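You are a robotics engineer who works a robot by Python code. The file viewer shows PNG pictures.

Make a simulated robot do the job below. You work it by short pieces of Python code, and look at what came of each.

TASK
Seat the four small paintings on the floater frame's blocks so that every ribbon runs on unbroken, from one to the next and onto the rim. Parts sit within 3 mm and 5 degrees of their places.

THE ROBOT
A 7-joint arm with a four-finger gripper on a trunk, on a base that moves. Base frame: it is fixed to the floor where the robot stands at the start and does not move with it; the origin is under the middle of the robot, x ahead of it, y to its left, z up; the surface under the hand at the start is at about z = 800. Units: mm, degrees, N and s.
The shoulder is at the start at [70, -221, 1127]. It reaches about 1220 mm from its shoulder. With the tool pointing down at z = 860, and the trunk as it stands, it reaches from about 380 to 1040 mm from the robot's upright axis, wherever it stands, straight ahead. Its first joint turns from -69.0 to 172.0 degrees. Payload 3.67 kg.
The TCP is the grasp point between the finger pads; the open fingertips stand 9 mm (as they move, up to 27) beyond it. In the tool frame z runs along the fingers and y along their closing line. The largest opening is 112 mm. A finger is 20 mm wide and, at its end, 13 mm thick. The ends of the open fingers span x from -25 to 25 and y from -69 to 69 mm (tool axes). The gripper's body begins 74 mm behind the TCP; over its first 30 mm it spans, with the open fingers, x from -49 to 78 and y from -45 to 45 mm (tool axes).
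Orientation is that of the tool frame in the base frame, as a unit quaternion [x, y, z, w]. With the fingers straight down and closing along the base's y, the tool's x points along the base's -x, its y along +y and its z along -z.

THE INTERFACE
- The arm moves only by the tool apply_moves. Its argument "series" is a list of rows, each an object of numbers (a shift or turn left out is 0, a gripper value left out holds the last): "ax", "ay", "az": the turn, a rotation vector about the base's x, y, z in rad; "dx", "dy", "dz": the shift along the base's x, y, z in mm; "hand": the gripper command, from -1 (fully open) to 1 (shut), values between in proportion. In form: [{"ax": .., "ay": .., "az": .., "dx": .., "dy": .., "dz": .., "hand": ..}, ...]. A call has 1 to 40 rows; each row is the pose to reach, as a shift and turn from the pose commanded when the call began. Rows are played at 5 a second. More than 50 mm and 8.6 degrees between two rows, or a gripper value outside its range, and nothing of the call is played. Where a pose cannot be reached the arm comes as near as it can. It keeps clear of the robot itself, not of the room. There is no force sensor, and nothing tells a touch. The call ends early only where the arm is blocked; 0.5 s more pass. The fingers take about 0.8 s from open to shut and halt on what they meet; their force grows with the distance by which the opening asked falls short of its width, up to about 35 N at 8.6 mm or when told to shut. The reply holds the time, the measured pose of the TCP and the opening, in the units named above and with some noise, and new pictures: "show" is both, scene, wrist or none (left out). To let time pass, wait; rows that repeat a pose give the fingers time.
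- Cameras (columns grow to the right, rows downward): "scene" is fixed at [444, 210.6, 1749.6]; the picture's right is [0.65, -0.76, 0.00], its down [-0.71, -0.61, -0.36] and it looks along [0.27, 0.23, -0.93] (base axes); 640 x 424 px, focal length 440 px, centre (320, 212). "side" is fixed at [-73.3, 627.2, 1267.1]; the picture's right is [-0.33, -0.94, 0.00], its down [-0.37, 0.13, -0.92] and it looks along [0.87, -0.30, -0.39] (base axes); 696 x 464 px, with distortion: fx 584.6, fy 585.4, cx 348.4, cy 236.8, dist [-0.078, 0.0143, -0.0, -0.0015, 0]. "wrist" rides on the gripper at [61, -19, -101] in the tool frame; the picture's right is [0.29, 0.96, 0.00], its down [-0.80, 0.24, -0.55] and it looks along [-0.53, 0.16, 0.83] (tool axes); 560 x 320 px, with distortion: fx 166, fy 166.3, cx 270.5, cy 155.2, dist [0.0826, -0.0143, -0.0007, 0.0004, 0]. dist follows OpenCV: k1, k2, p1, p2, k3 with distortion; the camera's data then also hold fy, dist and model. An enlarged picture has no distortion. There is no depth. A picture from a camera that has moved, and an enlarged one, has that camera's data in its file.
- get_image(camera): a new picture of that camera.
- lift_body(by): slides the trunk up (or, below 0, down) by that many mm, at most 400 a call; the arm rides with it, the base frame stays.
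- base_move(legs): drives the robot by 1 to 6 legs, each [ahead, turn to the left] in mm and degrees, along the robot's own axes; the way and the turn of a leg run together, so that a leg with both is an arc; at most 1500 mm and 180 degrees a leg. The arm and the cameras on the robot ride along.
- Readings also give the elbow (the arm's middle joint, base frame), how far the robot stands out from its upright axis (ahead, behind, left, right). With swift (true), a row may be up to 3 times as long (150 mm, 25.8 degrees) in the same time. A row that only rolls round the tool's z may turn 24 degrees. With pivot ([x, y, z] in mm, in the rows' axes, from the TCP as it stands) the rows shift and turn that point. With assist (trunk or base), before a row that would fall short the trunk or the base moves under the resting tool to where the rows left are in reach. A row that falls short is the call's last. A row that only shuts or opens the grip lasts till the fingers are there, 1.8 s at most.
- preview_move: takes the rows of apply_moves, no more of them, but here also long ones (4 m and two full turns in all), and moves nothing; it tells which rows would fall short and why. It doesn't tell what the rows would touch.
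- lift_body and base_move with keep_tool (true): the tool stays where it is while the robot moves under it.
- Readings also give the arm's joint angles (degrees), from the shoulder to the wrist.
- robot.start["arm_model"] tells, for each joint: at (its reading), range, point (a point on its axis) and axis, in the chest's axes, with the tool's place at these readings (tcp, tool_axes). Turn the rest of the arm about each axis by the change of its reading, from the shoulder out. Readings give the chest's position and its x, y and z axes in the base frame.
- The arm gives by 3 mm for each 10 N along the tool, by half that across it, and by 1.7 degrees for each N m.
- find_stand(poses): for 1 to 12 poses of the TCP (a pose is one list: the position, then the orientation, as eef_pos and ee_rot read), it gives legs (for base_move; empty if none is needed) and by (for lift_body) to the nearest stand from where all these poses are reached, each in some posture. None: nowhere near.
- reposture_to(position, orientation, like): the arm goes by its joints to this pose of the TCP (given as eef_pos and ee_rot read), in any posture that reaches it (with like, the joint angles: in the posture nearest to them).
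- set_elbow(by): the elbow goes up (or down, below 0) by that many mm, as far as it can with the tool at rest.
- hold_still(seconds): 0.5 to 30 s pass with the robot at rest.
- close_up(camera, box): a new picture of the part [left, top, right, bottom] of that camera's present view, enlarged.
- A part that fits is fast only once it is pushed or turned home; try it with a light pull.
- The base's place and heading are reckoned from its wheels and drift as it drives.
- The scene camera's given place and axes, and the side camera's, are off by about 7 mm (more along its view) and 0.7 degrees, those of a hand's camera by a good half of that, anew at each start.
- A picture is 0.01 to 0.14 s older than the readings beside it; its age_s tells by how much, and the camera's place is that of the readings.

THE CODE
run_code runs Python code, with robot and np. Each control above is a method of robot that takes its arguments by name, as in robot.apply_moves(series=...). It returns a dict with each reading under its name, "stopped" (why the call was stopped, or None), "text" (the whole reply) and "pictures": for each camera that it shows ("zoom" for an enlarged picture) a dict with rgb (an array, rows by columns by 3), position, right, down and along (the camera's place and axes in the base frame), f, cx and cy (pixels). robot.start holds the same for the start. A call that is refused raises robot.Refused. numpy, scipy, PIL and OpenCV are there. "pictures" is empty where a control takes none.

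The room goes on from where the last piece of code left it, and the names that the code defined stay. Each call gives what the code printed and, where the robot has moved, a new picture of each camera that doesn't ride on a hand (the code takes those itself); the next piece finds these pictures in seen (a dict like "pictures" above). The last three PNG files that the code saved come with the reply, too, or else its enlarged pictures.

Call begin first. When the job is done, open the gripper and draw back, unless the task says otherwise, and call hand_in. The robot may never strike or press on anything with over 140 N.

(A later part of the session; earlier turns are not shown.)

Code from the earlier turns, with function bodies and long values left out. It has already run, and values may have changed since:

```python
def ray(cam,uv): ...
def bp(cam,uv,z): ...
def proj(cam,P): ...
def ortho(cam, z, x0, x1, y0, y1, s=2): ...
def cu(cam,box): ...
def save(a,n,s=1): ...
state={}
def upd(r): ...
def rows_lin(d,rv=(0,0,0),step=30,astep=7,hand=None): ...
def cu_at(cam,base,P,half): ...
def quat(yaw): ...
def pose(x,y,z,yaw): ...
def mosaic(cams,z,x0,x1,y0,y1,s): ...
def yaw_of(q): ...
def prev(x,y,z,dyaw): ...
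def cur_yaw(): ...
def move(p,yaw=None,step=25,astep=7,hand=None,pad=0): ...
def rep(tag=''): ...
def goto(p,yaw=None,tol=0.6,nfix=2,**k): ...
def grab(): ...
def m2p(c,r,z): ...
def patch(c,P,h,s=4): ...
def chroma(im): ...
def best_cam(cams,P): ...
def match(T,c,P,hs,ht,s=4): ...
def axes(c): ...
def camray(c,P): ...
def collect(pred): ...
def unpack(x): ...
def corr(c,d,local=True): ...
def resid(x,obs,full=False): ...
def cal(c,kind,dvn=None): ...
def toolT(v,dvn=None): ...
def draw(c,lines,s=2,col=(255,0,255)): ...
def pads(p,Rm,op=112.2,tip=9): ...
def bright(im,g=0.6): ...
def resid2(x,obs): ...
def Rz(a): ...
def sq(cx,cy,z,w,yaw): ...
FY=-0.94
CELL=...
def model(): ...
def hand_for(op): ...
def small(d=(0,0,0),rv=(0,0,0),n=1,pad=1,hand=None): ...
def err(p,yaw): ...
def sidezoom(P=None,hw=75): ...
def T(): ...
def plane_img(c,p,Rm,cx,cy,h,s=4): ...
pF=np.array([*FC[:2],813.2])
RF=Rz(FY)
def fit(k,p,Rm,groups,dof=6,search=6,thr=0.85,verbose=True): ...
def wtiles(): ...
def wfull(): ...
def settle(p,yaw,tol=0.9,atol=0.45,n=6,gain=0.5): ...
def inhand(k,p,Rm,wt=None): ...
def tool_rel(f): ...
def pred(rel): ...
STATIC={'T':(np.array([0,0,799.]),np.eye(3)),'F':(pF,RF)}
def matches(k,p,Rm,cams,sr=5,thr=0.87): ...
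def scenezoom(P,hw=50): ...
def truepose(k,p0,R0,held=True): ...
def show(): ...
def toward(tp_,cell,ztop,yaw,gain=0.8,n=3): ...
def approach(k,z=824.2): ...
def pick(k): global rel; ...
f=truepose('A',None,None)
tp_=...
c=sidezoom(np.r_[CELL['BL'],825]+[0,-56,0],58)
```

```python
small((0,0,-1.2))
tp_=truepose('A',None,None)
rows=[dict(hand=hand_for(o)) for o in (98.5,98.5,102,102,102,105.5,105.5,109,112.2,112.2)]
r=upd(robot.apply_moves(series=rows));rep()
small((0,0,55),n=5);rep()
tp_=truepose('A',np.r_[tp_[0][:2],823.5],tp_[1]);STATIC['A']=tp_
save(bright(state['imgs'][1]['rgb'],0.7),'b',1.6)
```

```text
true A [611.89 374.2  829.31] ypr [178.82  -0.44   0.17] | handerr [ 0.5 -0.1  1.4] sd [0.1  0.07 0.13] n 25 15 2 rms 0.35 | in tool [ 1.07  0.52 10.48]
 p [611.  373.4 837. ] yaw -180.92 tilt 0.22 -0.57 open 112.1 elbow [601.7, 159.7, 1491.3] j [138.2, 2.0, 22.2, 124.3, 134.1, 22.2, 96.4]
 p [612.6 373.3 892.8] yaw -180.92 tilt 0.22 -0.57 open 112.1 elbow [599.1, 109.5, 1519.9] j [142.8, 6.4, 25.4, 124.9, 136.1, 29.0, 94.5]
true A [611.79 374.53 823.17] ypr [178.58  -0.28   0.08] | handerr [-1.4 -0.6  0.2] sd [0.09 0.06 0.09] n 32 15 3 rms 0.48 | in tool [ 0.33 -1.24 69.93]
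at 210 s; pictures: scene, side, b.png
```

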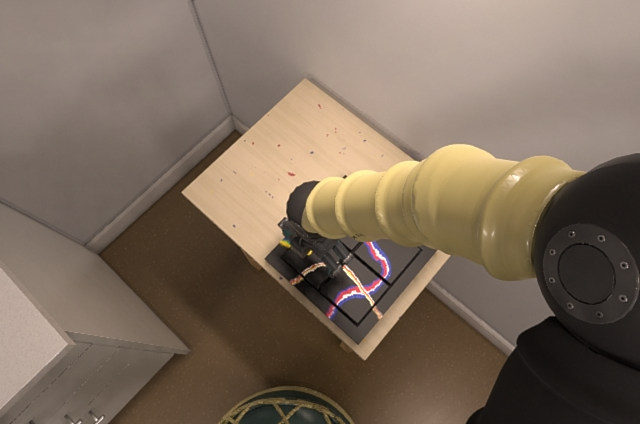

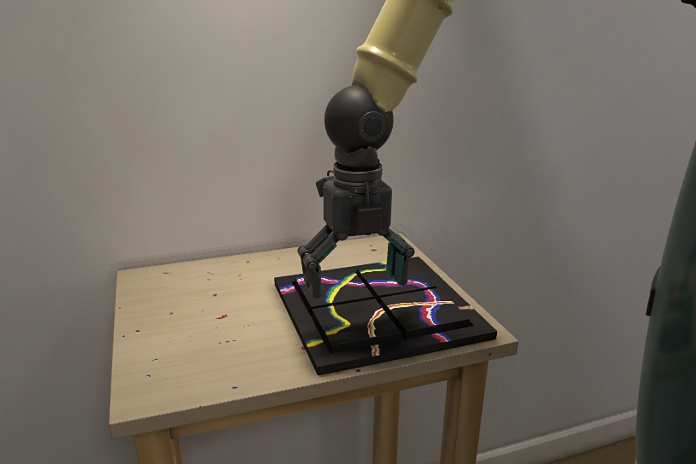

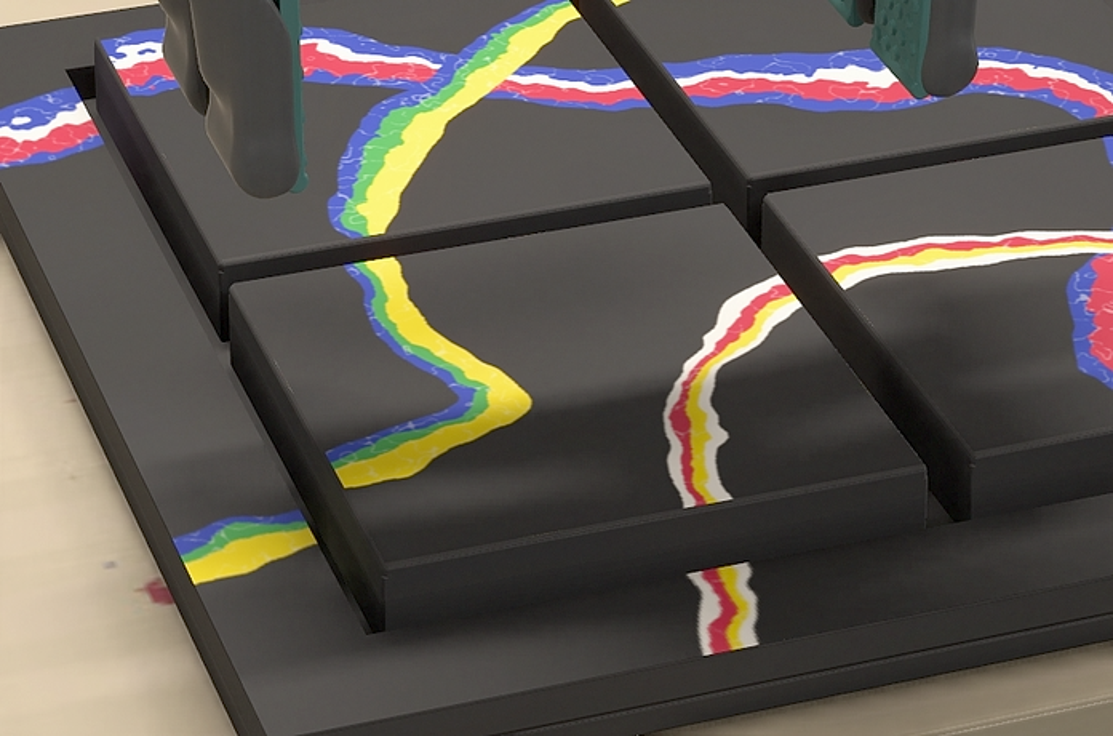

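```python
move((680,380,1000),step=25)
move((740,340,1010),-10,step=25);rep()
print(prev(740,110,1020,0))
move((740,110,1020),step=25);rep()
upd(robot.hold_still(seconds=2))
gs=[cal(cu('scene',[u,v,u+150,v+100]),'scene') for u in (245,320) for v in (165,210,255)]
gd=[cal(cu('side',[u,v,u+150,v+100]),'side') for u in (262,355) for v in (245,290)]
fF=fit('F',pF,RF,[gs,gd],4)
for k,cell in dict(C='TL',D='TR',A='BL',B='BR').items():
    f=fit(k,*STATIC[k],[gs,gd])
    print('   offset from block centre',(f[0][:2]-CELL[cell]-(fF[0]-pF)[:2]).round(1))
zz=cal(cu('scene',[215,165,490,350]),'scene')
save(ortho(zz,820,515,815,168,468,3.5),'a')
save(cu('side',[265,235,505,390]),'b',1.5)
```

```text
p [ 740.9  341.4 1009.5] yaw -9.87 tilt 0.38 0.43 open 112.1 elbow [757.8, -120.7, 1369.4] j [129.5, 41.4, 52.8, 114.8, 113.8, 70.9, -74.1]
every row is in reach
 p [ 737.   109.  1019.5] yaw -10.10 tilt 0.00 0.00 open 112.1 elbow [692.6, -366.5, 1268.0] j [145.3, 71.2, 43.6, 131.2, 106.3, 85.3, -81.2]
fit F [665.03 317.43 813.27] ypr [-1.05  0.    0.  ] n [6 5] rms 0.17
fit C [721.1  372.19 823.27] ypr [-90.95  -0.01  -0.03] n [23 23] rms 0.07
   offset from block centre [0.1 0.6]
fit D [719.51 262.54 823.27] ypr [179.01  -0.04   0.  ] n [20 20] rms 0.05
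   offset from block centre [0.3 1.1]
fit A [611.75 374.64 823.2 ] ypr [178.59  -0.03  -0.08] n [15 15] rms 0.05
   offset from block centre [0.9 1.2]
fit B [610.52 263.89 823.23] ypr [179.15  -0.02   0.  ] n [23 23] rms 0.06
   offset from block centre [1.5 0.7]
at 222 s; pictures: scene, side, a.png, b.png
```

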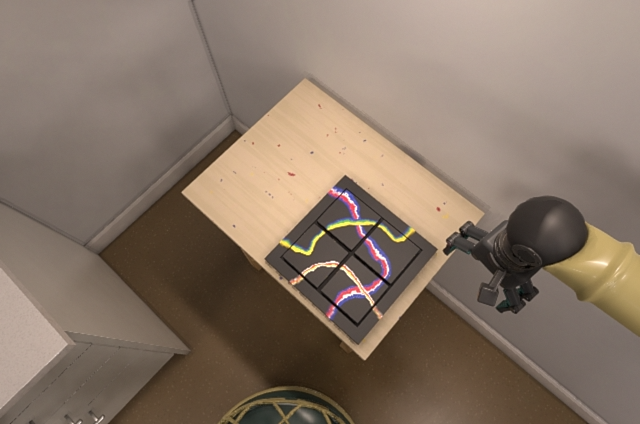

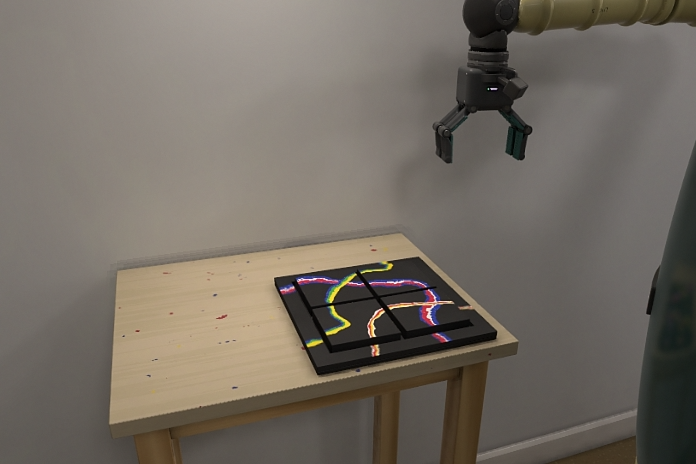

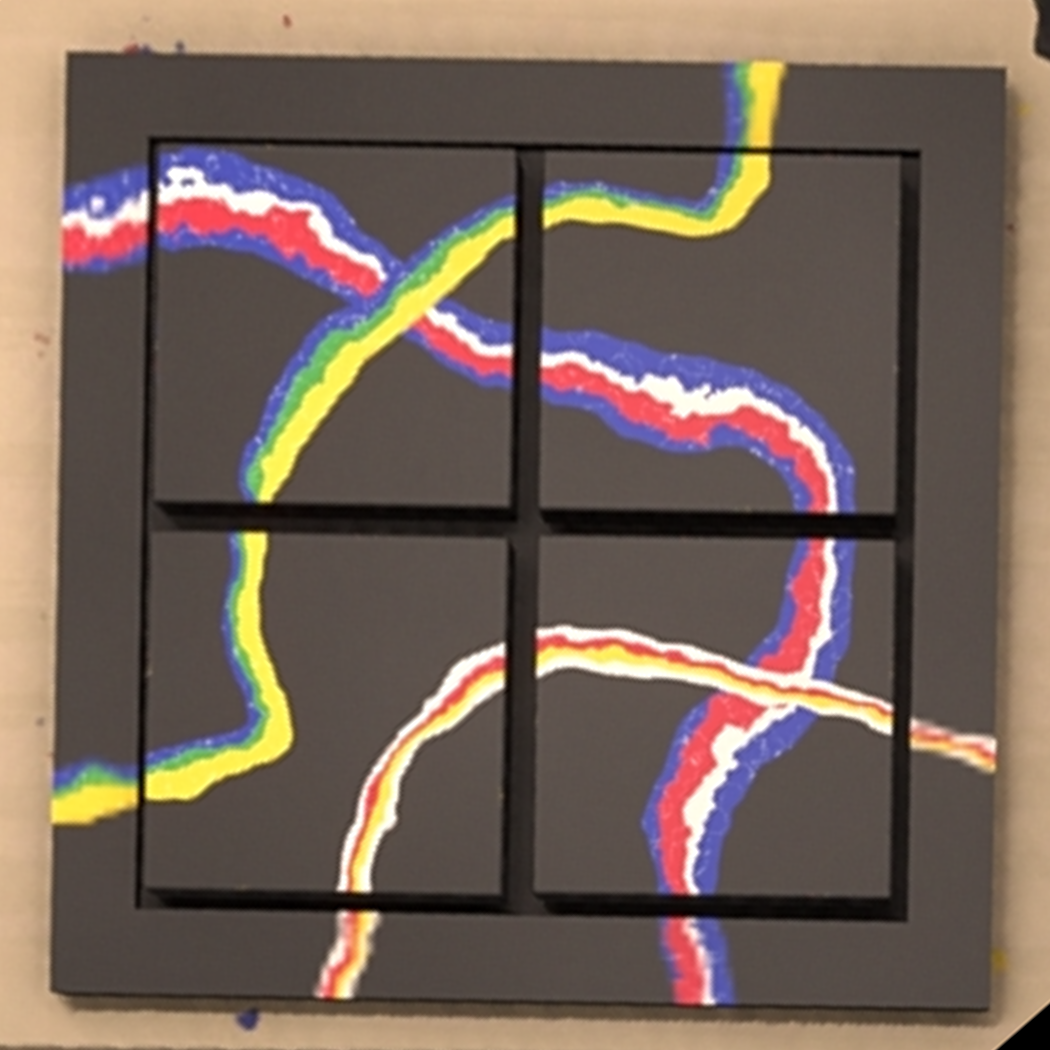

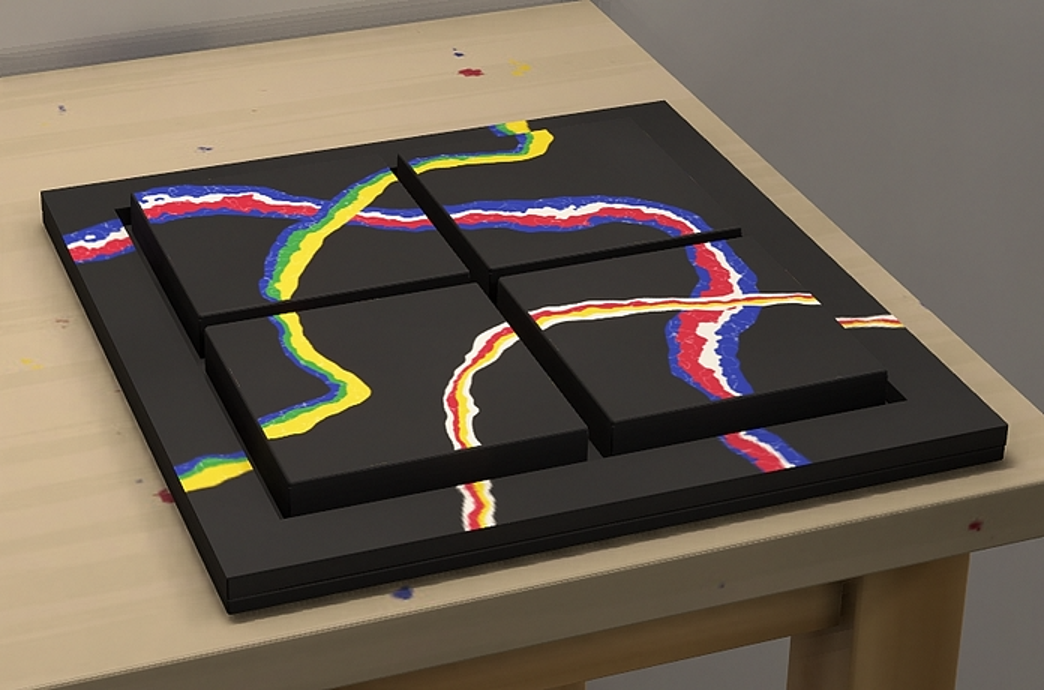

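Request:
hand_in()

```text
Handed in.
```

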